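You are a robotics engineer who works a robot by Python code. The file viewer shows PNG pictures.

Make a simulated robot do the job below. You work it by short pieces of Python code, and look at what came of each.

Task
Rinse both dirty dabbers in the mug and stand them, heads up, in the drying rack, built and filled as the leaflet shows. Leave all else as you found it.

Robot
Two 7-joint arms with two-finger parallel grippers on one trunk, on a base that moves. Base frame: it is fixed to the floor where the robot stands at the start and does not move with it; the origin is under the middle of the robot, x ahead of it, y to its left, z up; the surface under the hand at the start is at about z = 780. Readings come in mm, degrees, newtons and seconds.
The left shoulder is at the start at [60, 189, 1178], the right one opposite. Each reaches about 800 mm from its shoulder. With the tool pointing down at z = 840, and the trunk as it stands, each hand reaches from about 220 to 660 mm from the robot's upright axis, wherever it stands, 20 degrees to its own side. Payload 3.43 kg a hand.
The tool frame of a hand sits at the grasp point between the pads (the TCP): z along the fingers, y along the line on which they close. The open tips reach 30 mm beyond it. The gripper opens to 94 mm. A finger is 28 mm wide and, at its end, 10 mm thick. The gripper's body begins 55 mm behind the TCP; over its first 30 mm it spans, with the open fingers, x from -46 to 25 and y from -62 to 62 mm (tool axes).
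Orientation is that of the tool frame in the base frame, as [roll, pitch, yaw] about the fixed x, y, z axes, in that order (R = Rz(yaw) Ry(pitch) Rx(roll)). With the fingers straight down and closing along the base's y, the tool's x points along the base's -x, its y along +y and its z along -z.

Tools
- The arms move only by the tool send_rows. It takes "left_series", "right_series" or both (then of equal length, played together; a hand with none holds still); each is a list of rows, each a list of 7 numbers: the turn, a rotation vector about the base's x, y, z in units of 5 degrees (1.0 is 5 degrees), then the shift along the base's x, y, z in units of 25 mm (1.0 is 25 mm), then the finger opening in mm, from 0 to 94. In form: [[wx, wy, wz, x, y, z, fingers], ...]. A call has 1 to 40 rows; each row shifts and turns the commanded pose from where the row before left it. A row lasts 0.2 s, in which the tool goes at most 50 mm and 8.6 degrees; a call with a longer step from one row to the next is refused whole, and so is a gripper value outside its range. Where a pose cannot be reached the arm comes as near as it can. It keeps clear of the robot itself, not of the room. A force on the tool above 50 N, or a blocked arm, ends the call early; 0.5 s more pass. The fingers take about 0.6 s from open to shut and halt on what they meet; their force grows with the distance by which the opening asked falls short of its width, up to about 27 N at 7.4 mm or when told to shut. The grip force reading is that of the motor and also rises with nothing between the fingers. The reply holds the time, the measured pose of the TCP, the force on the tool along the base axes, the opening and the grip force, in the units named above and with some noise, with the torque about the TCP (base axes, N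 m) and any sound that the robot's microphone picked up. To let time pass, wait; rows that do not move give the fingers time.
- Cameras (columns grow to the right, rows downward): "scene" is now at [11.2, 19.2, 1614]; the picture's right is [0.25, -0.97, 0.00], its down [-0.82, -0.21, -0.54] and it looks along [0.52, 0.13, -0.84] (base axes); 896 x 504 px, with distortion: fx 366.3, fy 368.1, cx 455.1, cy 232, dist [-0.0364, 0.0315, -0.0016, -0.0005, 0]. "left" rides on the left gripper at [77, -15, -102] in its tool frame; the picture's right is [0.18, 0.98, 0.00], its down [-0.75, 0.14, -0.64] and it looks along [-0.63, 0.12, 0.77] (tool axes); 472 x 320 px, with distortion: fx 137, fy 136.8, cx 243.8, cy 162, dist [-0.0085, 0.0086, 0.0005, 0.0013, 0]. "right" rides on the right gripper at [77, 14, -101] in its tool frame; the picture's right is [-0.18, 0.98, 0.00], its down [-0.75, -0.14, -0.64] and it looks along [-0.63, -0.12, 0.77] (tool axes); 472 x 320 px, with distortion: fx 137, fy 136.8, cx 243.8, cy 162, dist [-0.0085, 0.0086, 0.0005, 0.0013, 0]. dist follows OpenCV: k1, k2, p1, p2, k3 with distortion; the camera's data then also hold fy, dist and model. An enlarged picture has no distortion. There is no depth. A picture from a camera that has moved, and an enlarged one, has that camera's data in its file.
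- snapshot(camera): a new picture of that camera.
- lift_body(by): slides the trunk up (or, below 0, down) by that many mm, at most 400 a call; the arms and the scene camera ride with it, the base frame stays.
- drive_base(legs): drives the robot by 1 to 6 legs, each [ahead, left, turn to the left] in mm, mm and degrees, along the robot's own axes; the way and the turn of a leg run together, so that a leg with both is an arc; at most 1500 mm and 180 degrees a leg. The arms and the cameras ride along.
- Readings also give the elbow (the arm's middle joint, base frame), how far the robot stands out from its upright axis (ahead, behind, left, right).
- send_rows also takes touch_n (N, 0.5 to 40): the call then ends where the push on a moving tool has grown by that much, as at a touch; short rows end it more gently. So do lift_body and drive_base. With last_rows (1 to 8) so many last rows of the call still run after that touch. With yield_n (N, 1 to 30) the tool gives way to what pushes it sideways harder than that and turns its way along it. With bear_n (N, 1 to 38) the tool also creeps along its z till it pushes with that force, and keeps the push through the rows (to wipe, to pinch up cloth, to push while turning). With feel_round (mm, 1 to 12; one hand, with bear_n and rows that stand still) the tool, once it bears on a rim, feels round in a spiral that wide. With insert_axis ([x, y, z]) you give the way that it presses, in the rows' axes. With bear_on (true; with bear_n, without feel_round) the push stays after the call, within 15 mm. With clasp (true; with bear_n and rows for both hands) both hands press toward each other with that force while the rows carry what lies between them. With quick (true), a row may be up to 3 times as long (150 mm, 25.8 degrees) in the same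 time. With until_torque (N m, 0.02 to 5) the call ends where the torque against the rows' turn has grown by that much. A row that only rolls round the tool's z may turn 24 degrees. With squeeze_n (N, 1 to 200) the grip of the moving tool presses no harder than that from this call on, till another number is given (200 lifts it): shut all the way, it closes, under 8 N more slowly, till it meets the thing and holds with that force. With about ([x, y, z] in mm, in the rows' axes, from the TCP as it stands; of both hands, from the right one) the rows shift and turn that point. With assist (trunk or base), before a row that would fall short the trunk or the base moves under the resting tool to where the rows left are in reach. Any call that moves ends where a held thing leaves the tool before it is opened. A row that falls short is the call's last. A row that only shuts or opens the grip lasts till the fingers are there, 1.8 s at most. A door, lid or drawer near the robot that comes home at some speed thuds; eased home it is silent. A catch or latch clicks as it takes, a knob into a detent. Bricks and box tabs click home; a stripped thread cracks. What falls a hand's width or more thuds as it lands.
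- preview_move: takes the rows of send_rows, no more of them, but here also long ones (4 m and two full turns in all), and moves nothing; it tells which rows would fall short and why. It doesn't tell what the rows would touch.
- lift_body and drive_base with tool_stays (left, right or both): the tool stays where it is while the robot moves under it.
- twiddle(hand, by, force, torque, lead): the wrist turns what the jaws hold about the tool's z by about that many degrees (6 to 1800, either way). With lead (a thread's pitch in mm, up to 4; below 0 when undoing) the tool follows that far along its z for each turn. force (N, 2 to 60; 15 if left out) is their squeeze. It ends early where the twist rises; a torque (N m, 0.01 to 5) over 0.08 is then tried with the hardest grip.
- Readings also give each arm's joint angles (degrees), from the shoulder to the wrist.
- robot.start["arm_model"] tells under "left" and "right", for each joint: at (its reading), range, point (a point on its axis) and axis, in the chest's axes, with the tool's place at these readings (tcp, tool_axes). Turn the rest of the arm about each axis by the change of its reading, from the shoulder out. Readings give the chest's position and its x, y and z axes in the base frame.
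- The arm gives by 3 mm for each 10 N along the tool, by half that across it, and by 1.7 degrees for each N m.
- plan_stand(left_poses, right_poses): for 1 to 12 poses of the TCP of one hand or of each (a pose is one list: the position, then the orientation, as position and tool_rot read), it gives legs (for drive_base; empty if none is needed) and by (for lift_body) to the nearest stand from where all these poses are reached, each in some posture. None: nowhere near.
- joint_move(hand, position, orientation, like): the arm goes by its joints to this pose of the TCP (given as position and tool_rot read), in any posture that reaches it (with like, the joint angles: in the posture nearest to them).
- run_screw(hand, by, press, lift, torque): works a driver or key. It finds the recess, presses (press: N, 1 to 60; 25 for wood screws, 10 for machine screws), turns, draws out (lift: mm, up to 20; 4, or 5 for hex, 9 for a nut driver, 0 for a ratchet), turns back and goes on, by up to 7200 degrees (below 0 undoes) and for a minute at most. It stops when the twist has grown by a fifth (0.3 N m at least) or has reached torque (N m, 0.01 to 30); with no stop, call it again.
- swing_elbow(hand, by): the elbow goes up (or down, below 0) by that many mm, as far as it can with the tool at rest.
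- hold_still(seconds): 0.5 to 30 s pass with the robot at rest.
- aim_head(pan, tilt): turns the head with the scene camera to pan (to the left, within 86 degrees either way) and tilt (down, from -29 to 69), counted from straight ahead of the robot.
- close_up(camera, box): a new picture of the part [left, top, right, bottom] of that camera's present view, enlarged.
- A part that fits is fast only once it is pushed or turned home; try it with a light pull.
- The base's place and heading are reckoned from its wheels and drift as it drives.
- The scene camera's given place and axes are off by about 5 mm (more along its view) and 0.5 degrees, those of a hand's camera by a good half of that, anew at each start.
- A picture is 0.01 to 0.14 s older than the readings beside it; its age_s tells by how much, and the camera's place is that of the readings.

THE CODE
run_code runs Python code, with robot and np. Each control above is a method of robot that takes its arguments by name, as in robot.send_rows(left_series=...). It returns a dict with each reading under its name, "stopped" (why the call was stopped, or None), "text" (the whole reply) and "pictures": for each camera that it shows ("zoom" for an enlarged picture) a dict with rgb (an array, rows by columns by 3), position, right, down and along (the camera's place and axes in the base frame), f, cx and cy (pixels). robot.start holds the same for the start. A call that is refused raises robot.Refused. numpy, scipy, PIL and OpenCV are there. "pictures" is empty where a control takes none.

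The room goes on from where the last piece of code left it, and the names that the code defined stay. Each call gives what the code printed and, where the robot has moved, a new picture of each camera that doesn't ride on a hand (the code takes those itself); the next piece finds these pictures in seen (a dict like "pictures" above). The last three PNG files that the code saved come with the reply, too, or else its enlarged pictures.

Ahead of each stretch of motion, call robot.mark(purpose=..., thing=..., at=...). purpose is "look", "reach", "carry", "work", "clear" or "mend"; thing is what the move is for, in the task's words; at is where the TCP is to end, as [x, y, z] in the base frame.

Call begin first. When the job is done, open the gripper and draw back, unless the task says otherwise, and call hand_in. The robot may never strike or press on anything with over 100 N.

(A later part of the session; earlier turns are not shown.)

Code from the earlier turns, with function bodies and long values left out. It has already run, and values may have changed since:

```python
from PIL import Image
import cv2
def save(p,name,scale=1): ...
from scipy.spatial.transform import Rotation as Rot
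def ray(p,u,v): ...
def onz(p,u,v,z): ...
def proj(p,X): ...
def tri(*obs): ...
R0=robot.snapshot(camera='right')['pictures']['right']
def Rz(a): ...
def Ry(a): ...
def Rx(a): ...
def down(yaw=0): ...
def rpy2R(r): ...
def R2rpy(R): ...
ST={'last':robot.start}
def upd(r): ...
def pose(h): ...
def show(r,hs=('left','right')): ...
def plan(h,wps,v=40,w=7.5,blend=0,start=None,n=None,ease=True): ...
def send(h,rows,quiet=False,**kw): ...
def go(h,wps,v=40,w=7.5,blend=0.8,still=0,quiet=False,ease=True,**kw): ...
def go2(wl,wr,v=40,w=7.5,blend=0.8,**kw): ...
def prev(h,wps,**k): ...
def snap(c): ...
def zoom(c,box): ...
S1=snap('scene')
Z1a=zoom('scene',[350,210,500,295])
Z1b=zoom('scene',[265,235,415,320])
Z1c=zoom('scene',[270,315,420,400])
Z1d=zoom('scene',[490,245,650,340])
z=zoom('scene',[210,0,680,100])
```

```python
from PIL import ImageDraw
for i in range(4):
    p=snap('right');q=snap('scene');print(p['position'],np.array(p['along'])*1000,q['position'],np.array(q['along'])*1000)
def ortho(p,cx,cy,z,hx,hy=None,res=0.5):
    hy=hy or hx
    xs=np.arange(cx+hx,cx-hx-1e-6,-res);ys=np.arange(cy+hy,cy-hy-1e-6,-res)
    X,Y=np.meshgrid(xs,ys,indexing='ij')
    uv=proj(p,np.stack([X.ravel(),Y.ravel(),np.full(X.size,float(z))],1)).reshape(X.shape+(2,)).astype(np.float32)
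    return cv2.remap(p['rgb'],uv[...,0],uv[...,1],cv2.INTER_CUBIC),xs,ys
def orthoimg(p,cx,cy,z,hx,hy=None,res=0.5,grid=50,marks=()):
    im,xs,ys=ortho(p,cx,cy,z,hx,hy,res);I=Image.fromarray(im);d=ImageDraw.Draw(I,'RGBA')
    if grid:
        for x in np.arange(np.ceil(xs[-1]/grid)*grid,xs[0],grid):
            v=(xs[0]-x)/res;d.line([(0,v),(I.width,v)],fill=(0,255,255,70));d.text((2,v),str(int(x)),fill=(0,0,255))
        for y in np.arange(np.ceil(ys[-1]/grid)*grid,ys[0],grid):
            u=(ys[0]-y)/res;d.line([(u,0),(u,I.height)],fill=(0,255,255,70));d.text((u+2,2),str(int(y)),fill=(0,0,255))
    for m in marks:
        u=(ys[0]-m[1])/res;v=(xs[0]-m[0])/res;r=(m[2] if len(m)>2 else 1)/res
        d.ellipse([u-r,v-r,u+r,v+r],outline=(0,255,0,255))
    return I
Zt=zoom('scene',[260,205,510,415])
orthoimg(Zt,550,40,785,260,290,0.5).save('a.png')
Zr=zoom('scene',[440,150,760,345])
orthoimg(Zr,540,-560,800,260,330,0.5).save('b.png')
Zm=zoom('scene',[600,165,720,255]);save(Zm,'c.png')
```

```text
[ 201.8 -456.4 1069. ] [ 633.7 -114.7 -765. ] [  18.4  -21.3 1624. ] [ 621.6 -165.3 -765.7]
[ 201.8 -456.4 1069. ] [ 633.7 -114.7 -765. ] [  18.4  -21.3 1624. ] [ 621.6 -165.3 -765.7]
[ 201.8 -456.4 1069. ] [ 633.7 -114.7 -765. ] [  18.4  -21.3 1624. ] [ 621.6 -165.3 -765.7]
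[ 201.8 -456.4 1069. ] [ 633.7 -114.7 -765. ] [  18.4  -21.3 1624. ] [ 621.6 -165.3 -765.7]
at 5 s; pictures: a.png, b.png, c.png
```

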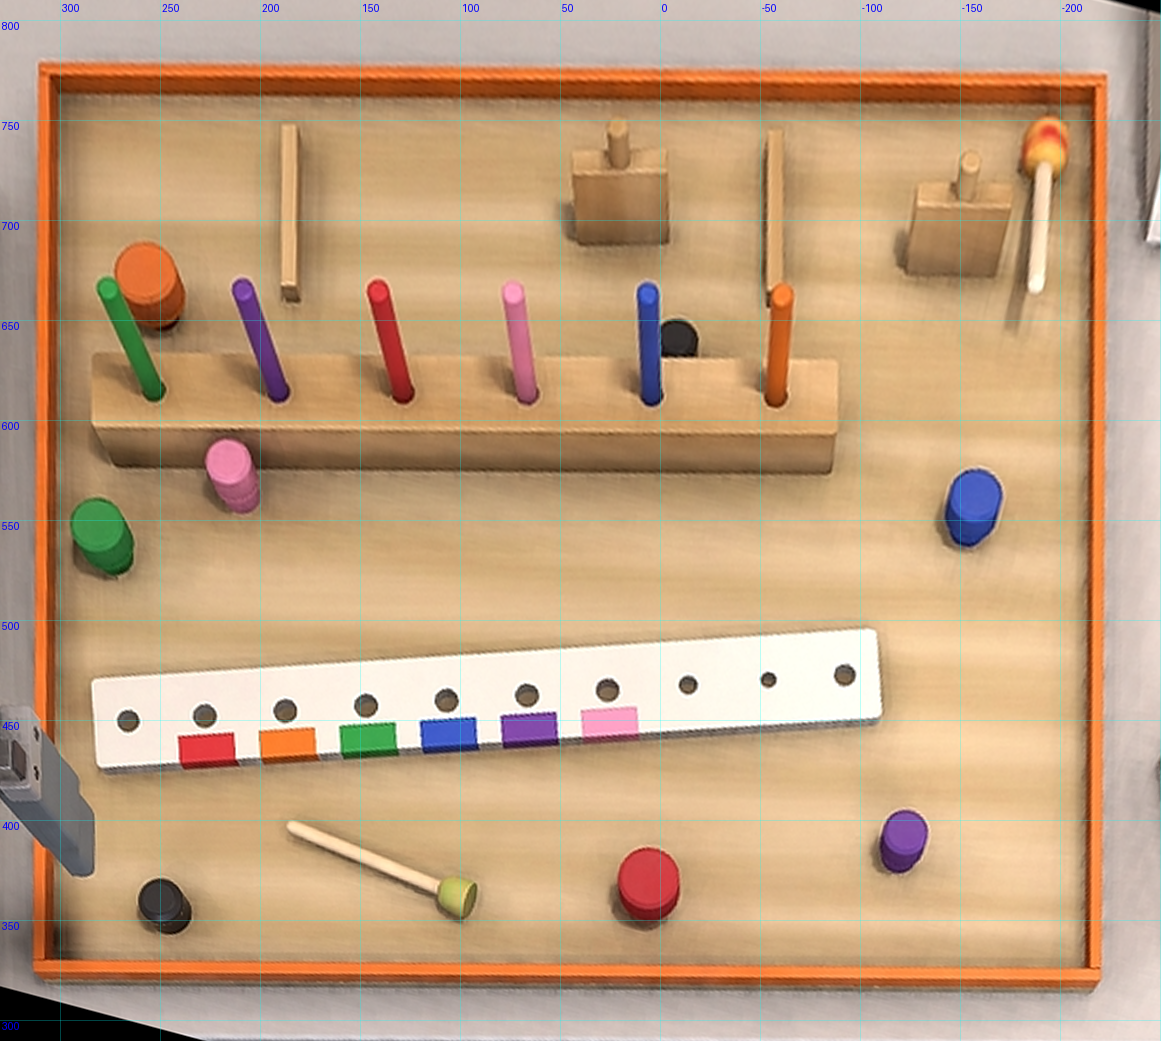

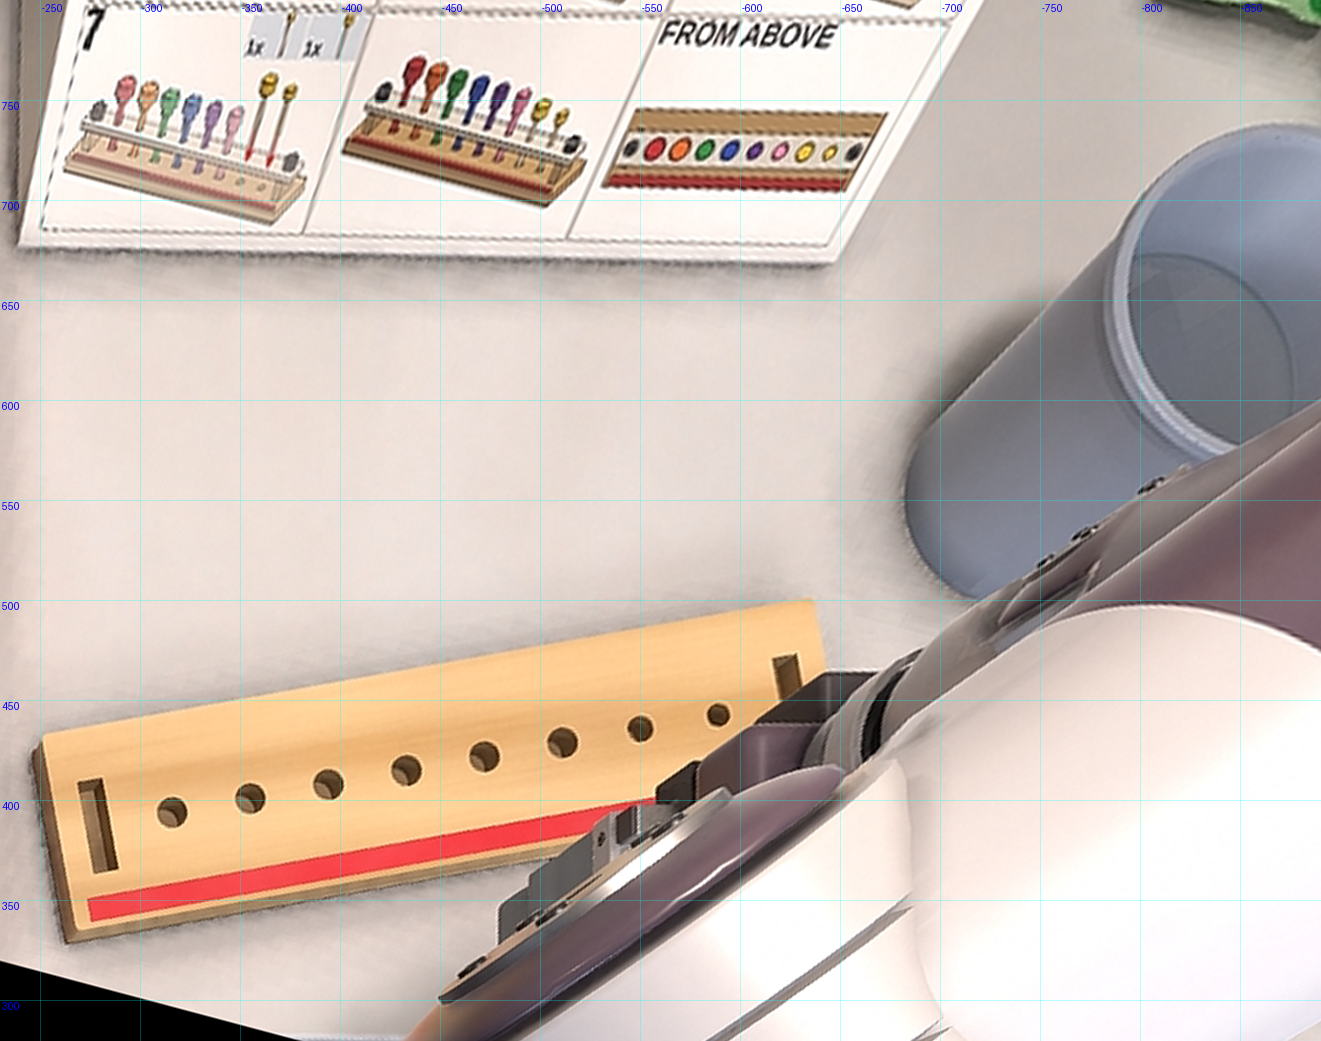

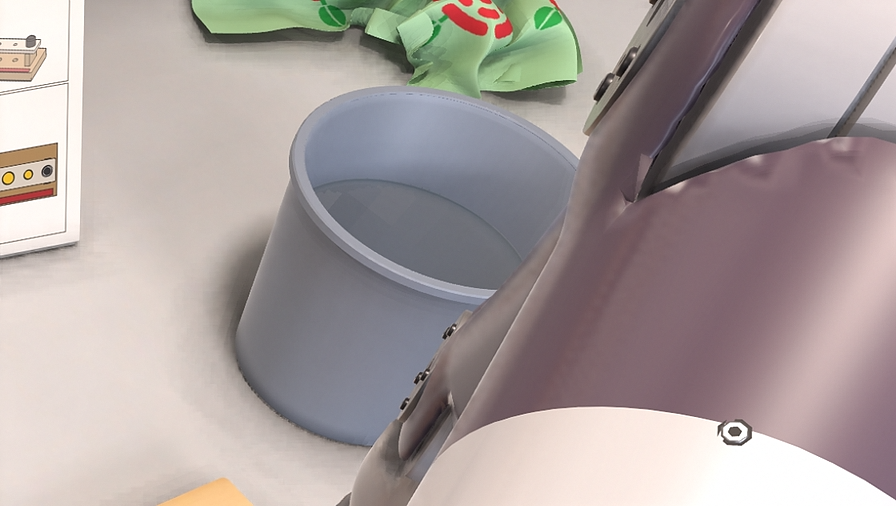

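```python
def P6(p,R): return [float(x) for x in list(p)+list(R2rpy(R))]
Lp=[P6([695,20,820],down(-90)),P6([387,-278,830],down(10)),P6([355,246,800],down(0)),P6([592,245,870],down(0)),P6([407,-394,900],down(-80))]
Rp=[P6([678,-147,820],down(90)),P6([448,-626,830],down(10)),P6([628,-8,800],down(0)),P6([592,65,870],down(0)),P6([428,-511,900],down(100))]
print(robot.plan_stand(left_poses=Lp,right_poses=Rp))
for x in (740,780,820,860,900):
    print(x,robot.plan_stand(left_poses=[P6([x,100,820],down(0))],right_poses=[P6([x,-300,820],down(0))])['text'])
o,d=ray(S1,430,410);print([o+d*(z-o[2])/d[2] for z in (1100,1150,1200)])
print(R0['position'],[onz(R0,225,45,z) for z in (200,300,400)])
```

```text
{'stopped': None, 'text': 'legs: [[150.0, -75.0, 0.0]]\nby: 0.0', 'legs': [[150.0, -75.0, 0.0]], 'by': 0.0, 'pictures': {}}
740 legs: [[150.0, -75.0, 0.0]]
by: -100.0
780 legs: None
by: None
820 legs: None
by: None
860 legs: None
by: None
900 legs: None
by: None
[array([ 153.4,  -22.5, 1100. ]), array([ 140.5,  -22.3, 1150. ]), array([ 127.7,  -22.2, 1200. ])]
[ 273.3   26.  1055.8] [array([245.2, -62. , 200. ]), array([248.5, -51.7, 300. ]), array([251.8, -41.4, 400. ])]
at 5 s; pictures: scene
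```

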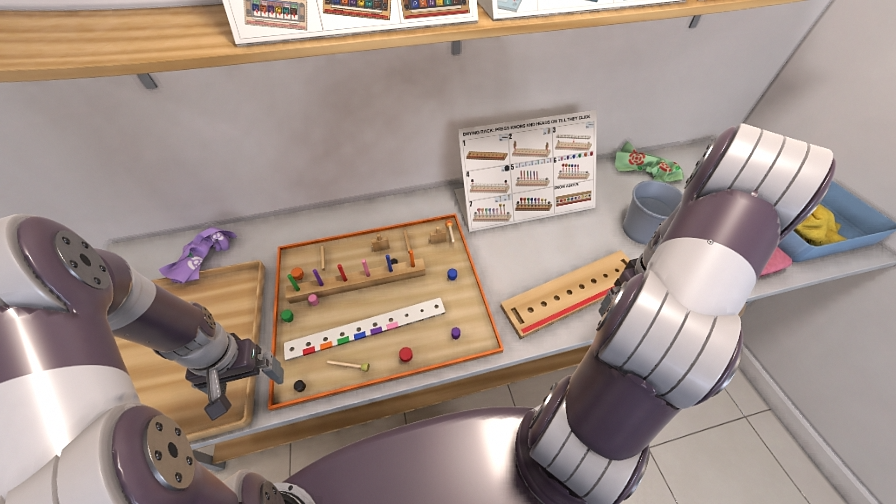

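```python
from scipy.optimize import least_squares
from scipy.ndimage import map_coordinates, gaussian_filter
CAL={c:np.zeros(6) for c in ('scene','left','right')}
STAND=[0]
def axes(p): 
    M=np.stack([p['right'],p['down'],p['along']],1).astype(float);U,_,Vt=np.linalg.svd(M);return U@Vt
def cor(p,cam=None):
    cam=cam or p['cam'];raw=p.get('raw',p);R=axes(raw);c=CAL[cam]
    Rt=R@Rot.from_rotvec(np.radians(c[3:])).as_matrix()
    q=dict(raw);q['raw']=raw;q['cam']=cam;q['position']=np.array(raw['position'])+R@c[:3];q['right'],q['down'],q['along']=Rt.T
    q['stand']=p.get('stand',STAND[0]);return q
def snap(c): return cor(robot.snapshot(camera=c)['pictures'][c],c)
def zoom(c,box): return cor(robot.close_up(camera=c,box=[float(x) for x in box])['pictures']['zoom'],c)
def look(c,X,half=25,base=None):
    b=base or snap(c);X=np.atleast_2d(X)
    pts=np.concatenate([X+d for d in np.array([[1,0,0],[-1,0,0],[0,1,0],[0,-1,0]])*half])
    uv=proj(b,pts);lo=uv.min(0);hi=uv.max(0);H,W=b['rgb'].shape[:2]
    w=max(hi[0]-lo[0],(hi[1]-lo[1])*W/H,W/6);w=min(w,W);h=w*H/W;m=(lo+hi)/2
    l=np.clip(m[0]-w/2,0,W-w);t=np.clip(m[1]-h/2,0,H-h)
    return zoom(c,[l,t,l+w,t+h])
def samp(p,P):
    uv=proj(p,P.reshape(-1,3));im=p['rgb'].astype(float)
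    return np.stack([map_coordinates(im[...,k],[uv[:,1],uv[:,0]],order=1,mode='nearest') for k in range(3)],-1).reshape(P.shape[:-1]+(3,))
def fitcirc(p,X,r,search=8,pol=1,arc=None,dr=2.0):
    """circle in the horizontal plane; pol=1: darker inside. returns centre, radius, rms, inlier share"""
    X=np.array(X,float);an=np.radians(np.arange(0,360,6) if arc is None else np.linspace(arc[0],arc[1],50));U=np.stack([np.cos(an),np.sin(an),0*an],1)
    if search>0:
        g=np.arange(-search,search+.01,0.5);C=np.array([[X[0]+a,X[1]+b,X[2]] for a in g for b in g])
        i=samp(p,C[:,None]+U[None,::2]*(r-1.2));o=samp(p,C[:,None]+U[None,::2]*(r+1.2))
        d=(o-i).mean(-1)*pol if pol else np.linalg.norm(o-i,axis=-1)
        X=C[np.argmax(np.clip(d,-60,60).mean(1))]
    for it in range(3):
        rr=np.arange(r-dr,r+dr+.001,0.05);pr=samp(p,X+U[:,None]*rr[None,:,None]);pr=gaussian_filter(pr,(0,4,0),mode='nearest')
        gd=np.gradient(pr,axis=1);gd=gd.mean(-1)*pol if pol else np.linalg.norm(gd,axis=-1)
        k=gd.argmax(1);E=(X+U*rr[k][:,None])[:,:2]
        s=least_squares(lambda a:np.linalg.norm(E-a[:2],axis=1)-a[2],[X[0],X[1],r],loss='cauchy',f_scale=0.15)
        X=np.array([s.x[0],s.x[1],X[2]]);r=s.x[2];dr=1.2
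    return X,r,float(np.median(abs(s.fun))),float(np.mean(abs(s.fun)<0.35))
OBS=[];PT={};VIEW=[]
def addobs(p,name,X=None,uv=None,sig=0.7):
    raw=p['raw'];key=(p['cam'],p['stand'],tuple(np.round(raw['position'],1)),tuple(np.round(raw['along'],4)))
    if key not in [v[0] for v in VIEW]: VIEW.append((key,np.array(raw['position'],float),axes(raw)))
    vi=[v[0] for v in VIEW].index(key)
    if uv is None: uv=proj(p,X)
    o,d=ray(p,*uv);dc=axes(p).T@d
    OBS[:]=[x for x in OBS if not(x[0]==vi and x[1]==name)]
    OBS.append((vi,name,dc,sig/p['f']))
    if name not in PT: PT[name]=np.array(X,float)
def holes(cam,names,rad,search=8,sheet='a.png',add=True,minin=0.7):
    b=snap(cam);tiles=[]
    for n in names:
        X=PT[n];uv=proj(b,X);H,W=b['rgb'].shape[:2]
        if not(5<uv[0]<W-5 and 5<uv[1]<H-5) or (X-b['position'])@b['along']<0: continue
        z=look(cam,X,15,b);C,r,e,inl=fitcirc(z,X,rad[n],search)
        ok=inl>=minin and abs(r-rad[n])<0.9
        print(cam,n,C,'d',C-X,'r %.2f e %.2f in %.2f'%(r,e,inl),'ok' if ok else 'REJ')
        if ok and add: addobs(z,n,C)
        t=orthoimg(z,C[0],C[1],C[2],12,12,0.15,0,[(C[0],C[1],r)]);ImageDraw.Draw(t).text((2,2),n+('' if ok else ' REJ'),fill=(0,0,255));tiles.append(t)
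    if tiles and sheet:
        w=tiles[0].width;nc=min(6,len(tiles));I=Image.new('RGB',(w*nc,w*((len(tiles)+nc-1)//nc)))
        for i,t in enumerate(tiles): I.paste(t,((i%nc)*w,(i//nc)*w))
        I.save(sheet)
RAD={}
for i in range(8):
    PT['B%d'%(i+1)]=np.array([394+i*6.95,-316-i*39.05,800.]);RAD['B%d'%(i+1)]=[7.4]*6+[6.4,5.6] and ([7.4]*6+[6.4,5.6])[i]
ty=[266,228,187.5,147,107,66.5,26.5,-14,-54,-92];tx=[449.5,452,454.5,457,460,462.5,465,467.5,470,472.5]
for i in range(10):
    o=np.array([18.4,-21.3,1624]);q=np.array([tx[i],ty[i],785.]);PT['T%d'%i]=o+(q-o)*(1624-790)/(1624-785);RAD['T%d'%i]=([5.4]+[5.8]*6+[4.7,3.9,5.4])[i]
BN=['B%d'%i for i in range(1,9)];TN=['T%d'%i for i in range(10)]
holes('scene',BN+TN,RAD,3,'a.png')
holes('right',BN+TN[6:],RAD,12,'b.png')
holes('left',TN,RAD,12,'c.png')
```

```text
scene B1 [ 393.9 -316.2  800. ] d [-0.1 -0.2  0. ] r 7.68 e 0.00 in 1.00 ok
scene B2 [ 401.  -355.2  800. ] d [ 0.  -0.2  0. ] r 7.67 e 0.04 in 1.00 ok
scene B3 [ 407.8 -394.2  800. ] d [-0.1 -0.1  0. ] r 7.66 e 0.05 in 1.00 ok
scene B4 [ 414.9 -433.4  800. ] d [ 0.  -0.2  0. ] r 7.66 e 0.05 in 1.00 ok
scene B5 [ 421.9 -472.4  800. ] d [ 0.1 -0.2  0. ] r 7.69 e 0.05 in 1.00 ok
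scene B6 [ 428.7 -511.2  800. ] d [-0.   0.1  0. ] r 7.65 e 0.05 in 1.00 ok
scene B7 [ 435.8 -550.3  800. ] d [0.1 0.  0. ] r 6.48 e 0.04 in 1.00 ok
scene B8 [ 442.6 -589.3  800. ] d [-0.   0.1  0. ] r 5.77 e 0.05 in 1.00 ok
scene T0 [446.9 264.1 790. ] d [-0.  -0.2  0. ] r 5.55 e 0.04 in 1.00 ok
scene T1 [449.3 226.  790. ] d [-0.1 -0.5  0. ] r 5.94 e 0.05 in 1.00 ok
scene T2 [451.9 185.9 790. ] d [ 0.  -0.3  0. ] r 5.95 e 0.05 in 1.00 ok
scene T3 [454.5 146.  790. ] d [0.1 0.  0. ] r 5.93 e 0.04 in 1.00 ok
scene T4 [457.1 106.  790. ] d [-0.3 -0.3  0. ] r 5.93 e 0.03 in 1.00 ok
scene T5 [459.7  65.8 790. ] d [-0.2 -0.1  0. ] r 5.95 e 0.05 in 1.00 ok
scene T6 [462.3  25.9 790. ] d [ 0.  -0.3  0. ] r 5.93 e 0.05 in 1.00 ok
scene T7 [464.8 -14.1 790. ] d [-0.1 -0.1  0. ] r 4.72 e 0.00 in 1.00 ok
scene T8 [467.3 -54.1 790. ] d [ 0.  -0.3  0. ] r 4.02 e 0.05 in 1.00 ok
scene T9 [469.8 -91.9 790. ] d [ 0.  -0.4  0. ] r 5.50 e 0.05 in 1.00 ok
right B1 [ 398.2 -328.1  800. ] d [  4.2 -12.1   0. ] r 7.51 e 0.13 in 0.68 REJ
right B2 [ 388.9 -342.5  800. ] d [-12.1  12.5   0. ] r 7.32 e 0.52 in 0.37 REJ
right B3 [ 413.  -406.2  800. ] d [  5.1 -12.1   0. ] r 7.70 e 0.05 in 1.00 ok
right B4 [ 420.2 -445.1  800. ] d [  5.4 -12.    0. ] r 7.71 e 0.05 in 1.00 ok
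right B5 [ 427.3 -484.3  800. ] d [  5.5 -12.1   0. ] r 7.67 e 0.05 in 1.00 ok
right B6 [ 434.8 -523.3  800. ] d [  6. -12.   0.] r 7.71 e 0.05 in 1.00 ok
right B7 [ 442.  -562.3  800. ] d [  6.3 -12.    0. ] r 6.48 e 0.05 in 1.00 ok
right B8 [ 449.1 -601.2  800. ] d [  6.5 -11.9   0. ] r 5.77 e 0.05 in 1.00 ok
right T7 [469.3 -18.5 790. ] d [ 4.5 -4.5  0. ] r 4.79 e 0.05 in 1.00 ok
right T8 [472.1 -59.  790. ] d [ 4.8 -5.2  0. ] r 4.08 e 0.05 in 1.00 ok
right T9 [474.8 -97.3 790. ] d [ 5.  -5.7  0. ] r 5.59 e 0.04 in 1.00 ok
left T0 [443.2 253.6 790. ] d [ -3.7 -10.7   0. ] r 5.58 e 0.00 in 1.00 ok
left T1 [445.7 214.7 790. ] d [ -3.8 -11.8   0. ] r 6.01 e 0.05 in 1.00 ok
left T2 [456.  197.3 790. ] d [ 4.1 11.1  0. ] r 5.52 e 0.58 in 0.33 REJ
left T3 [441.5 135.6 790. ] d [-12.8 -10.4   0. ] r 5.82 e 0.54 in 0.40 REJ
left T4 [453.5  91.5 790. ] d [ -3.9 -14.7   0. ] r 6.02 e 0.03 in 1.00 ok
left T5 [456.2  50.7 790. ] d [ -3.7 -15.3   0. ] r 5.87 e 0.06 in 0.88 ok
left T6 [457.7  13.1 790. ] d [ -4.6 -13.1   0. ] r 6.00 e 0.47 in 0.47 REJ
left T7 [462.8 -25.5 790. ] d [ -2.  -11.5   0. ] r 4.74 e 0.37 in 0.48 REJ
left T8 [456.4 -67.4 790. ] d [-10.9 -13.6   0. ] r 4.02 e 0.33 in 0.52 REJ
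left T9 [457.6 -86.5 790. ] d [-12.2   5.1   0. ] r 5.14 e 0.34 in 0.50 REJ
at 5 s; pictures: a.png, b.png, c.png
```

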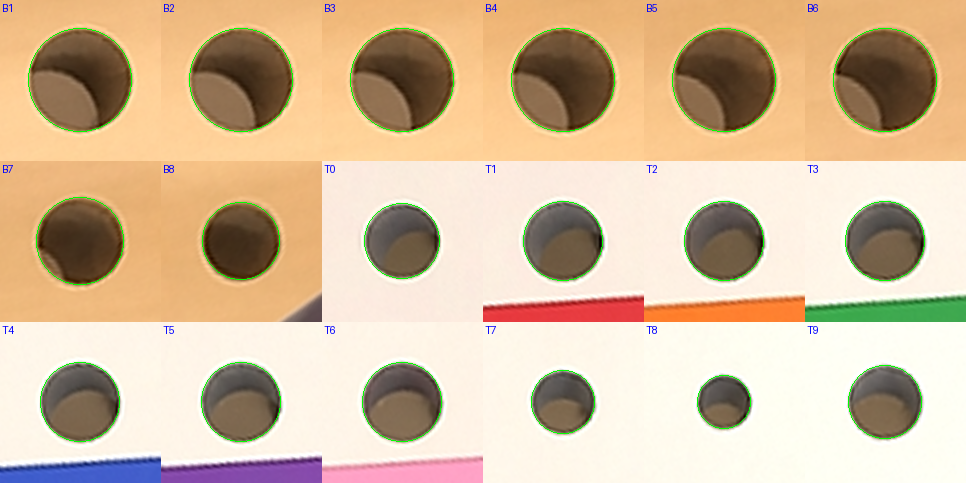

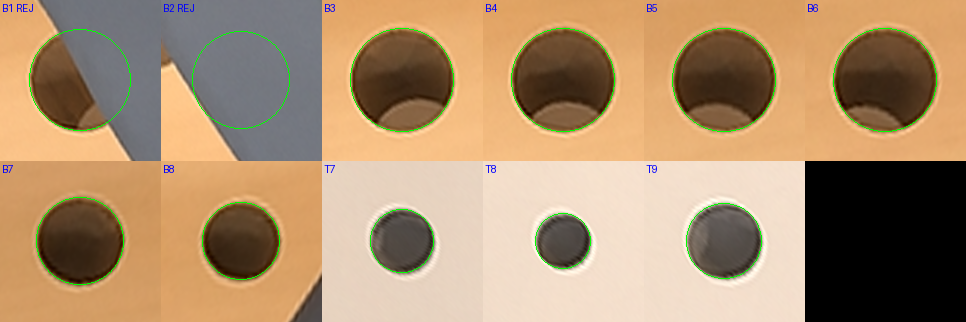

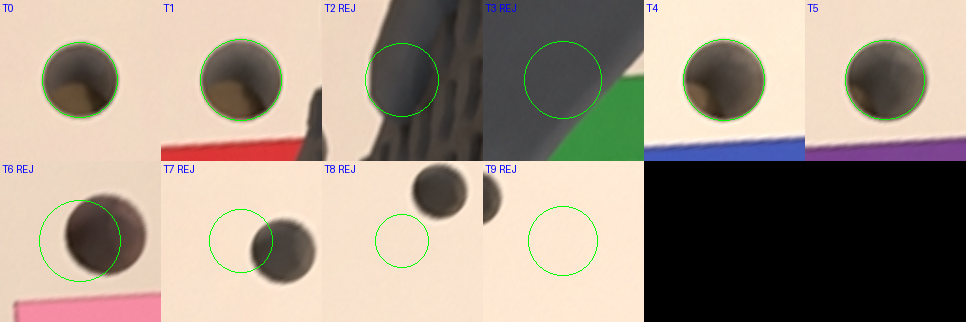

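```python
ZPRI={}
def BA(verbose=True,vs=(0.25,0.05)):
    names=sorted({o[1] for o in OBS});ni={n:i for i,n in enumerate(names)}
    cams=['scene','left','right'];stands=sorted({v[0][1] for v in VIEW}-{STAND[0]});nv=len(VIEW)
    o1=18;o2=o1+3*len(stands);o3=o2+6*nv
    x0=np.concatenate([np.concatenate([CAL[c] for c in cams]),np.concatenate([SERR.get(s,np.zeros(3)) for s in stands]+[[]]),np.zeros(6*nv),np.concatenate([PT[n] for n in names])])
    vi=np.array([o[0] for o in OBS]);pi=np.array([ni[o[1]] for o in OBS]);D=np.array([o[2] for o in OBS]);sg=np.array([o[3] for o in OBS])
    E1=np.cross(D,[0,1,0]);E1/=np.linalg.norm(E1,axis=1)[:,None];E2=np.cross(D,E1)
    VP=np.array([v[1] for v in VIEW]);VR=np.array([v[2] for v in VIEW]);vc=np.array([cams.index(v[0][0]) for v in VIEW]);vst=np.array([stands.index(v[0][1]) if v[0][1] in stands else -1 for v in VIEW])
    cs=np.array([[4,4,7,.5,.5,.5],[2.5,2.5,3.5,.3,.3,.3],[2.5,2.5,3.5,.3,.3,.3]]).ravel()
    def f(x,parts=False):
        C=x[:18].reshape(3,6);S=np.vstack([x[o1:o2].reshape(-1,3),np.zeros((1,3))]);V=x[o2:o3].reshape(-1,6);X=x[o3:].reshape(-1,3)
        c=C[vc]+V;R=VR@Rot.from_rotvec(np.radians(c[:,3:])).as_matrix();P=VP+np.einsum('nij,nj->ni',VR,c[:,:3])
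        s=S[vst];Q=Rot.from_rotvec(np.radians(s[:,2:3])*[0,0,1]).as_matrix();R=Q@R;P=np.einsum('nij,nj->ni',Q,P)+np.c_[s[:,:2],np.zeros(nv)]
        d=np.einsum('nji,nj->ni',R[vi],X[pi]-P[vi]);L=np.linalg.norm(d,axis=1);d=d/L[:,None]
        e=np.stack([(d*E1).sum(1),(d*E2).sum(1)],1)
        sgm=np.sqrt(sg**2+(0.08/L)**2)
        if parts: return e*L[:,None]
        r=(e/sgm[:,None]).ravel();r=np.sign(r)*np.sqrt(2*9*(np.sqrt(1+r*r/9)-1))
        zp=[(X[ni[n],2]-z)/s_ for n,(z,s_) in ZPRI.items() if n in ni]
        return np.concatenate([r,x[:18]/cs,(S[:-1]/[20,20,2]).ravel(),(V/([vs[0]]*3+[vs[1]]*3)).ravel(),(X-x0[o3:].reshape(-1,3)).ravel()/100,zp,EXTRA(lambda n:X[ni[n]] if n in ni else None)])
    s=least_squares(f,x0,method='lm' if len(x0)<250 else 'trf',max_nfev=20*len(x0) if len(x0)<250 else 15);x=s.x
    for i,c in enumerate(cams): CAL[c]=x[6*i:6*i+6]
    for i,st in enumerate(stands): SERR[st]=x[o1+3*i:o1+3*i+3]
    for n in names: PT[n]=x[o3+3*ni[n]:o3+3*ni[n]+3]
    if verbose:
        cov=np.linalg.inv(s.jac.T@s.jac);sd=np.sqrt(np.diag(cov));e=f(x,True)
        for i,c in enumerate(cams): print(c,np.round(CAL[c],2).tolist(),'+-',np.round(sd[6*i:6*i+6],2).tolist())
        print('stands',{k:np.round(v,2).tolist() for k,v in SERR.items()},'rms mm %.2f max %.2f'%(np.sqrt((e**2).mean()),abs(e).max()),'cost %.0f n %d'%(2*s.cost,len(OBS)*2))
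        V=x[o2:o3].reshape(-1,6);print('view rms',np.round(V[:,:3].std(),2),np.round(V[:,3:].std(),3))
        ST['sd']={n:sd[o3+3*ni[n]:o3+3*ni[n]+3] for n in names}
SERR={}
def EXTRA(g):
    r=[]
    for ns in (BN,TN):
        Z=[g(n)[2] for n in ns if g(n) is not None]
        r+=[(z-np.mean(Z))/0.1 for z in Z]
    return np.array(r)
OBS[:]=[o for o in OBS if not(o[1]=='T5' and VIEW[o[0]][0][0]=='left')]
BA()
holes('left',TN,RAD,3,None)
BA()
for n in BN+TN: print(n,PT[n],ST['sd'][n])
print(np.linalg.norm(PT['B8']-PT['B1'])/7,np.linalg.norm(PT['T8']-PT['T1'])/7)
```

```text
scene [3.07, -1.1, -1.49, 0.09, 0.15, -0.4] +- [3.6, 3.56, 3.63, 0.25, 0.21, 0.2]
left [-0.34, 1.31, 4.8, -0.1, 0.15, -0.26] +- [2.36, 2.14, 2.69, 0.29, 0.29, 0.2]
right [0.7, -1.65, -4.23, 0.12, 0.07, 0.01] +- [2.39, 2.14, 2.65, 0.26, 0.24, 0.18]
stands {} rms mm 0.06 max 0.17 cost 9 n 60
view rms 0.01 0.004
left T0 [442.3 255.5 795. ] d [0.1 0.  0. ] r 5.44 e 0.01 in 1.00 ok
left T1 [444.9 217.7 795. ] d [ 0.1 -0.   0. ] r 5.83 e 0.00 in 1.00 ok
left T2 [445.6 178.1 795. ] d [-2.1  0.2  0. ] r 5.11 e 0.48 in 0.38 REJ
left T3 [447.3 135.1 795. ] d [-3.3 -3.2  0. ] r 5.63 e 0.45 in 0.45 REJ
left T4 [453.1  98.3 795. ] d [-0.2 -0.1  0. ] r 5.85 e 0.00 in 1.00 ok
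left T5 [455.9  58.4 795. ] d [-0.4 -0.2  0. ] r 5.84 e 0.02 in 1.00 ok
left T6 [458.7  18.5 795. ] d [-0.6 -0.4  0. ] r 5.85 e 0.00 in 1.00 ok
left T7 [461.5 -21.5 795. ] d [-0.5 -0.5  0. ] r 4.66 e 0.00 in 1.00 ok
left T8 [464.2 -61.5 795. ] d [-0.6 -0.7  0. ] r 3.95 e 0.05 in 1.00 ok
left T9 [466.8 -99.6 795. ] d [-0.7 -1.   0. ] r 5.45 e 0.05 in 1.00 ok
scene [2.83, -1.2, -2.09, 0.09, 0.16, -0.35] +- [3.56, 3.55, 3.54, 0.25, 0.21, 0.18]
left [-0.56, 1.46, 4.94, -0.13, 0.27, -0.3] +- [2.35, 2.13, 2.66, 0.28, 0.22, 0.17]
right [0.65, -1.86, -4.35, 0.14, 0.05, 0.06] +- [2.39, 2.13, 2.63, 0.26, 0.24, 0.17]
stands {} rms mm 0.05 max 0.17 cost 9 n 70
view rms 0.01 0.004
B1 [ 396.1 -324.9  798.7] [2.7 2.3 3. ]
B2 [ 403.4 -364.4  798.7] [2.8 2.4 3. ]
B3 [ 410.6 -403.7  798.7] [2.8 2.5 3. ]
B4 [ 417.9 -443.2  798.7] [2.9 2.7 3. ]
B5 [ 425.1 -482.7  798.7] [3.  2.9 3. ]
B6 [ 432.4 -522.   798.7] [3.1 3.  3. ]
B7 [ 439.7 -561.5  798.7] [3.1 3.3 3. ]
B8 [ 446.8 -600.9  798.7] [3.2 3.5 3. ]
T0 [442.8 256.  794.8] [3.  2.5 3.2]
T1 [445.4 218.2 794.8] [2.9 2.4 3.2]
T2 [448.3 178.3 794.8] [2.9 2.3 3.2]
T3 [451.1 138.7 794.8] [2.9 2.2 3.2]
T4 [453.8  98.8 794.8] [2.8 2.1 3.2]
T5 [456.7  58.9 794.8] [2.8 2.  3.2]
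T6 [459.5  19.1 794.8] [2.8 2.  3.2]
T7 [462.3 -20.8 794.8] [2.8 2.  3.2]
T8 [465.  -60.7 794.8] [2.8 2.  3.2]
T9 [467.8 -98.5 794.8] [2.8 2.  3.2]
40.07653560948074 39.934913360680845
at 5 s; pictures: 095_zoom.png, 096_zoom.png, 097_zoom.png
```

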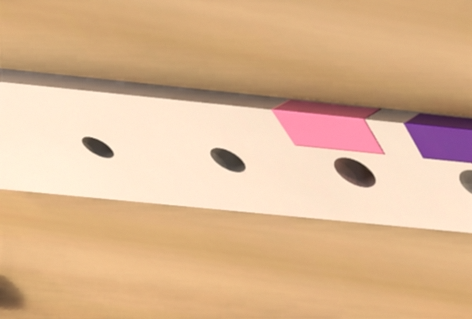

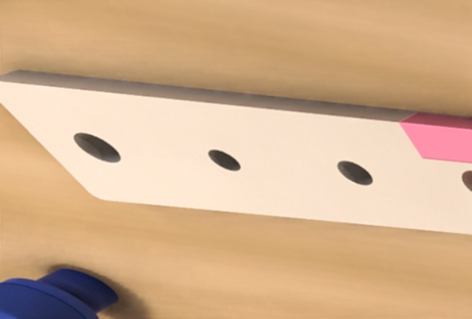

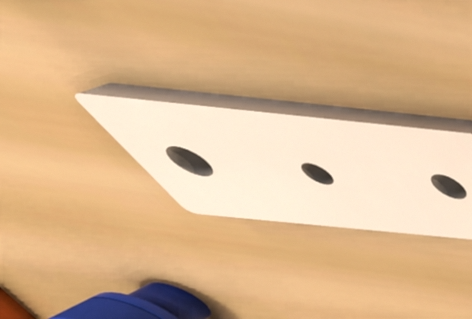

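```python
def T2W(h,q):
    p,R=pose(h);return p+np.array(q,float)@R.T
def draw(p,pts,scale=2,col=(0,255,0),lines=(),I=None):
    if I is None: I=Image.fromarray(p['rgb']).resize((int(p['rgb'].shape[1]*scale),int(p['rgb'].shape[0]*scale)),Image.LANCZOS)
    d=ImageDraw.Draw(I)
    if len(pts):
        for u,v in (np.atleast_2d(proj(p,pts))+.5)*scale-.5: d.line([(u-3,v),(u+3,v)],fill=col);d.line([(u,v-3),(u,v+3)],fill=col)
    for l in lines: d.line([tuple(x) for x in (proj(p,l)+.5)*scale-.5],fill=col)
    return I
def sheet(ims,name,nc=2):
    w=max(i.width for i in ims);h=max(i.height for i in ims);I=Image.new('RGB',(w*nc,h*((len(ims)+nc-1)//nc)))
    for i,t in enumerate(ims): I.paste(t,((i%nc)*w,(i//nc)*h))
    I.save(name)
FZ={}
for h,nm in (('right','a.png'),('left','b.png')):
    ims=[]
    for s in (-1,1):
        z=look(h,T2W(h,[0,s*50,15]),25);FZ[h,s]=z
        ims.append(draw(z,T2W(h,[[x,s*47,zz] for x in(-14,0,14) for zz in (0,30)]),2))
    sheet(ims,nm,2)
```

```text
at 5 s; pictures: a.png, b.png
```

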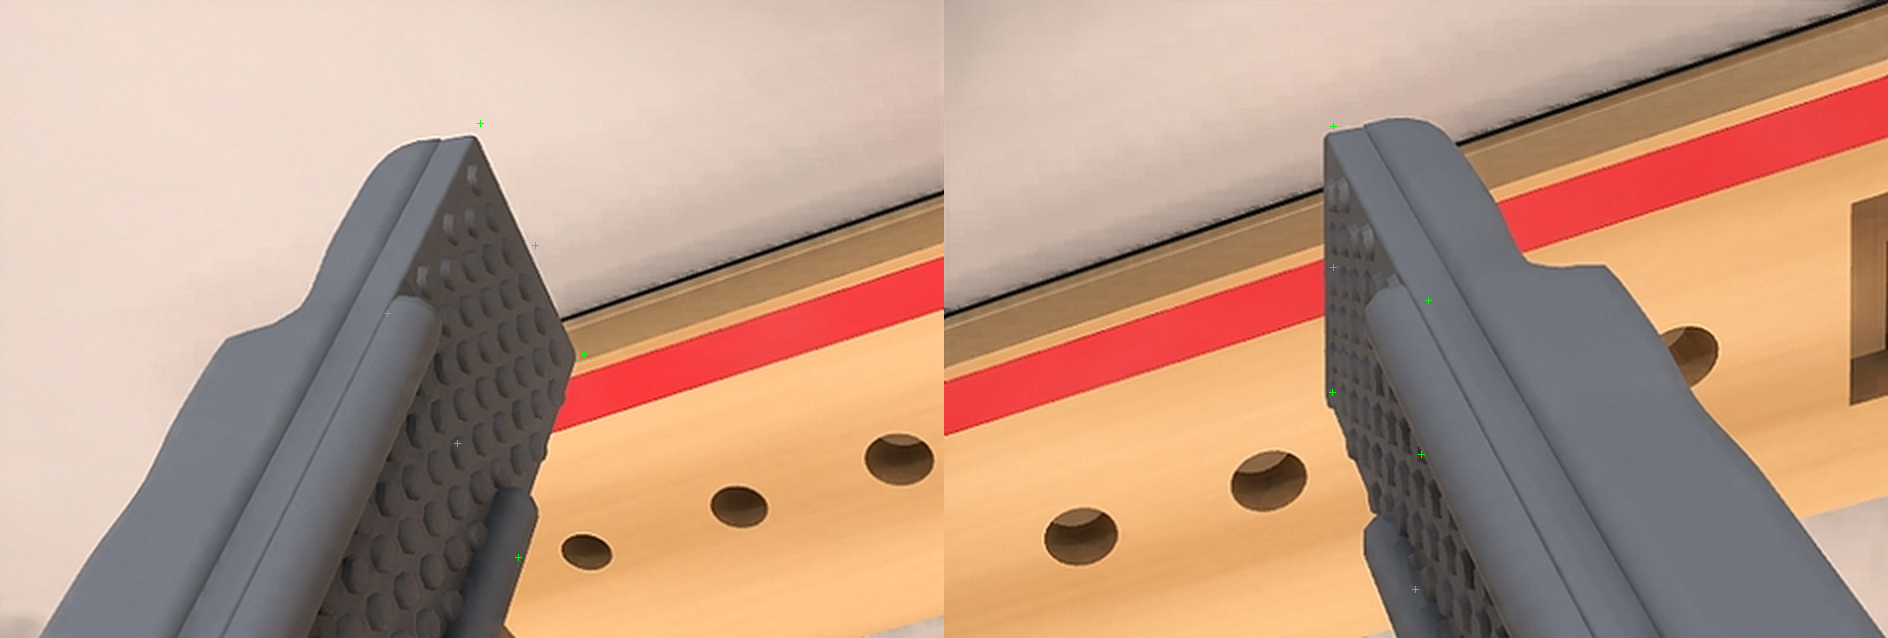

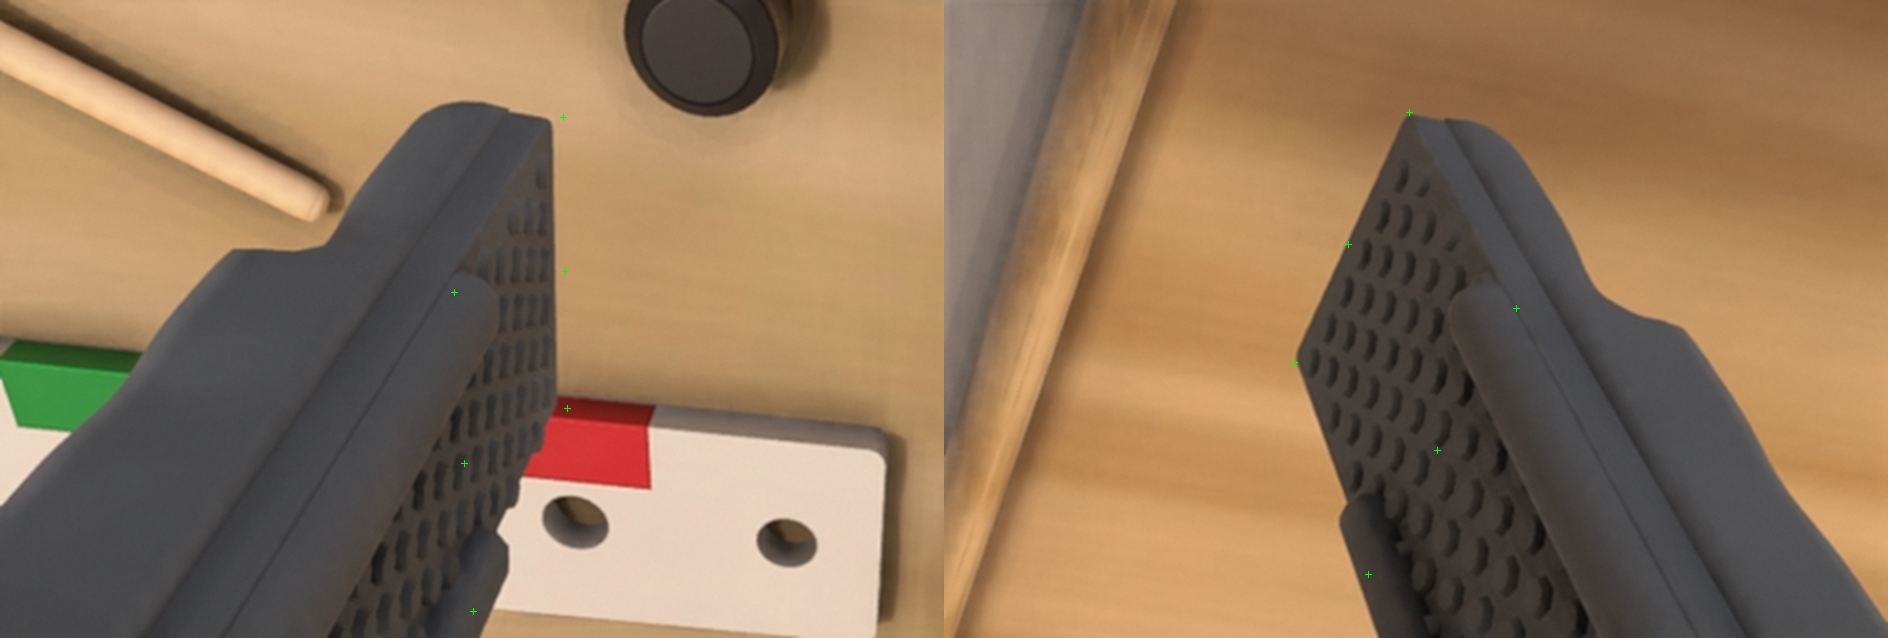

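```python
FOBS=[]
def addf(h,z,uv,sx,sy,w):
    p,R=pose(h);raw=z['raw'];o,d=ray(z,(uv[0]+.5)/2-.5,(uv[1]+.5)/2-.5);dc=axes(z).T@d
    FOBS.append((h,R.T@(np.array(raw['position'])-p),R.T@axes(raw),dc,sx,sy,w))
for h,s,a,b in [('right',-1,(475,135),(576,358)),('right',1,(381,133),(382,404)),('left',-1,(551,119),(556,410)),('left',1,(465,115),(352,363))]:
    addf(h,FZ[h,s],a,1,s,94);addf(h,FZ[h,s],b,-1,s,94)
print(FOBS[0][1],FOBS[4][1])
import inspect
FG=np.array([14,0.6,30.])
def fres(C,g):
    r=[]
    for h,P,R,dc,sx,sy,w in FOBS:
        c=C[1 if h=='left' else 2];Rt=R@Rot.from_rotvec(np.radians(c[3:])).as_matrix()
        d=Rt.T@(np.array([sx*g[0],sy*(w/2+g[1]),g[2]])-(P+R@c[:3]));e=d-dc*(d@dc);r+=list(e[:2]/0.25)
    return np.array(r+list((g-[14,0.5,30])/[.4,.6,.4]))
def BA(verbose=True,vs=(0.15,0.04)):
    names=sorted({o[1] for o in OBS});ni={n:i for i,n in enumerate(names)}
    cams=['scene','left','right'];stands=sorted({v[0][1] for v in VIEW}-{STAND[0]});nv=len(VIEW)
    o1=21;o2=o1+3*len(stands);o3=o2+6*nv
    x0=np.concatenate([np.concatenate([CAL[c] for c in cams]),FG,np.concatenate([SERR.get(s,np.zeros(3)) for s in stands]+[[]]),np.zeros(6*nv),np.concatenate([PT[n] for n in names])])
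    vi=np.array([o[0] for o in OBS]);pi=np.array([ni[o[1]] for o in OBS]);D=np.array([o[2] for o in OBS]);sg=np.array([o[3] for o in OBS])
    E1=np.cross(D,[0,1,0]);E1/=np.linalg.norm(E1,axis=1)[:,None];E2=np.cross(D,E1)
    VP=np.array([v[1] for v in VIEW]);VR=np.array([v[2] for v in VIEW]);vc=np.array([cams.index(v[0][0]) for v in VIEW]);vst=np.array([stands.index(v[0][1]) if v[0][1] in stands else -1 for v in VIEW])
    cs=np.array([[4,4,7,.5,.5,.5],[2.5,2.5,3.5,.3,.3,.3],[2.5,2.5,3.5,.3,.3,.3]]).ravel();cache={}
    def f(x,parts=False):
        C=x[:18].reshape(3,6);S=np.vstack([x[o1:o2].reshape(-1,3),np.zeros((1,3))]);V=x[o2:o3].reshape(-1,6);X=x[o3:].reshape(-1,3)
        c=C[vc]+V;R=VR@Rot.from_rotvec(np.radians(c[:,3:])).as_matrix();P=VP+np.einsum('nij,nj->ni',VR,c[:,:3])
        s=S[vst];Q=Rot.from_rotvec(np.radians(s[:,2:3])*[0,0,1]).as_matrix();R=Q@R;P=np.einsum('nij,nj->ni',Q,P)+np.c_[s[:,:2],np.zeros(nv)]
        d=np.einsum('nji,nj->ni',R[vi],X[pi]-P[vi]);L=np.linalg.norm(d,axis=1);d=d/L[:,None]
        e=np.stack([(d*E1).sum(1),(d*E2).sum(1)],1)
        sgm=np.sqrt(sg**2+(0.08/L)**2)
        if parts: return e*L[:,None]
        r=(e/sgm[:,None]).ravel();r=r*np.sqrt(2/(np.sqrt(1+r*r/9)+1))
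        zp=[(X[ni[n],2]-z)/s_ for n,(z,s_) in ZPRI.items() if n in ni]
        k=x[:21].tobytes()
        if k not in cache: cache[k]=fres(C,x[18:21])
        return np.concatenate([r,x[:18]/cs,cache[k],(S[:-1]/[20,20,2]).ravel(),(V/([vs[0]]*3+[vs[1]]*3)).ravel(),(X-x0[o3:].reshape(-1,3)).ravel()/100,zp,EXTRA(lambda n:X[ni[n]] if n in ni else None)])
    x=x0.copy()
    for it in range(6):
        r0=f(x);J=np.stack([(f(x+1e-4*e)-r0)/1e-4 for e in np.eye(len(x))],1);H=J.T@J;dx=-np.linalg.solve(H,J.T@r0)
        a=1
        while a>.05 and (f(x+a*dx)**2).sum()>(r0**2).sum(): a/=2
        x=x+a*dx
        if abs(dx).max()<0.01: break
    for i,c in enumerate(cams): CAL[c]=x[6*i:6*i+6]
    FG[:]=x[18:21]
    for i,st in enumerate(stands): SERR[st]=x[o1+3*i:o1+3*i+3]
    for n in names: PT[n]=x[o3+3*ni[n]:o3+3*ni[n]+3]
    sd=np.sqrt(np.diag(np.linalg.inv(H)));e=f(x,True);ST['sd']={n:sd[o3+3*ni[n]:o3+3*ni[n]+3] for n in names};ST['V']=x[o2:o3].reshape(-1,6)
    if verbose:
        for i,c in enumerate(cams): print(c,np.round(CAL[c],2).tolist(),'+-',np.round(sd[6*i:6*i+6],2).tolist())
        print('FG',np.round(FG,2).tolist(),'fres',np.round(abs(fres(x[:18].reshape(3,6),FG)).max(),1),'stands',{k:np.round(v,2).tolist() for k,v in SERR.items()},'rms mm %.2f max %.2f'%(np.sqrt((e**2).mean()),abs(e).max()),OBS[abs(e).max(1).argmax()][:2],'cost %.0f n %d'%((f(x)**2).sum(),len(OBS)*2))
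        V=ST['V'];print('view rms',np.round(V[:,:3].std(),2),np.round(V[:,3:].std(),3))
BA()
for n in ['B1','B8','T0','T9']: print(n,PT[n],ST['sd'][n])
print(np.linalg.norm(PT['B8']-PT['B1'])/7,np.linalg.norm(PT['T8']-PT['T1'])/7)
# keep sharp views of the tray from this stand, for stereo
V0=[zoom('scene',b) for b in ([350,210,500,295],[265,235,415,320],[270,315,420,400],[365,280,515,365],[490,245,650,340],[600,165,750,250])]
robot.mark(purpose='reach',thing='posts of the drying rack',at=[419,-600,966])
r=upd(robot.drive_base(legs=[[140,-130,0]]));show(r);print(r['robot x, y, heading']);STAND[0]=1
```

```text
[  77.    14.8 -102.8] [  77.5  -15.4 -102.5]
scene [1.87, -0.99, -2.54, 0.06, 0.22, -0.33] +- [3.15, 3.47, 1.73, 0.22, 0.15, 0.1]
left [0.14, 1.31, 5.34, -0.1, 0.18, -0.25] +- [0.47, 0.75, 1.41, 0.26, 0.16, 0.08]
right [1.7, -2.41, -5.5, 0.17, -0.06, 0.05] +- [0.6, 0.71, 1.5, 0.22, 0.19, 0.08]
FG [13.97, 0.38, 30.0] fres 1.7 stands {} rms mm 0.05 max 0.12 (2, 'T9') cost 17 n 70
view rms 0.0 0.004
B1 [ 394.9 -324.4  799.3] [1.4 0.8 1.9]
B8 [ 445.5 -600.3  799.3] [1.6 1.  1.9]
T0 [442.3 256.3 794.7] [1.4 0.5 1.9]
T9 [467.  -98.2 794.7] [1.3 1.  1.9]
40.06879574234416 39.93126940273448
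t 7.2 stopped: None
  left [474.1, 165.9, 936.0] [180.0, -0.1, -179.8] F [0.2, 0.7, -0.6] T [-0.01, -0.01, 0.02] w 94.2 g 0.1 J [20.4, 13.7, 41.5, 109.8, 0.1, 15.1, -20.5]
  right [422.0, -595.7, 966.3] [179.9, 0.1, -179.6] F [-0.8, -0.7, -0.5] T [0.03, 0.01, 0.0] w 93.8 g 0.1 J [52.4, 24.7, 23.5, 106.2, 0.6, 25.7, -53.0]
[138.1, -124.9, 0.3]
at 7 s; pictures: scene, 109_zoom.png, 110_zoom.png, 111_zoom.png
```

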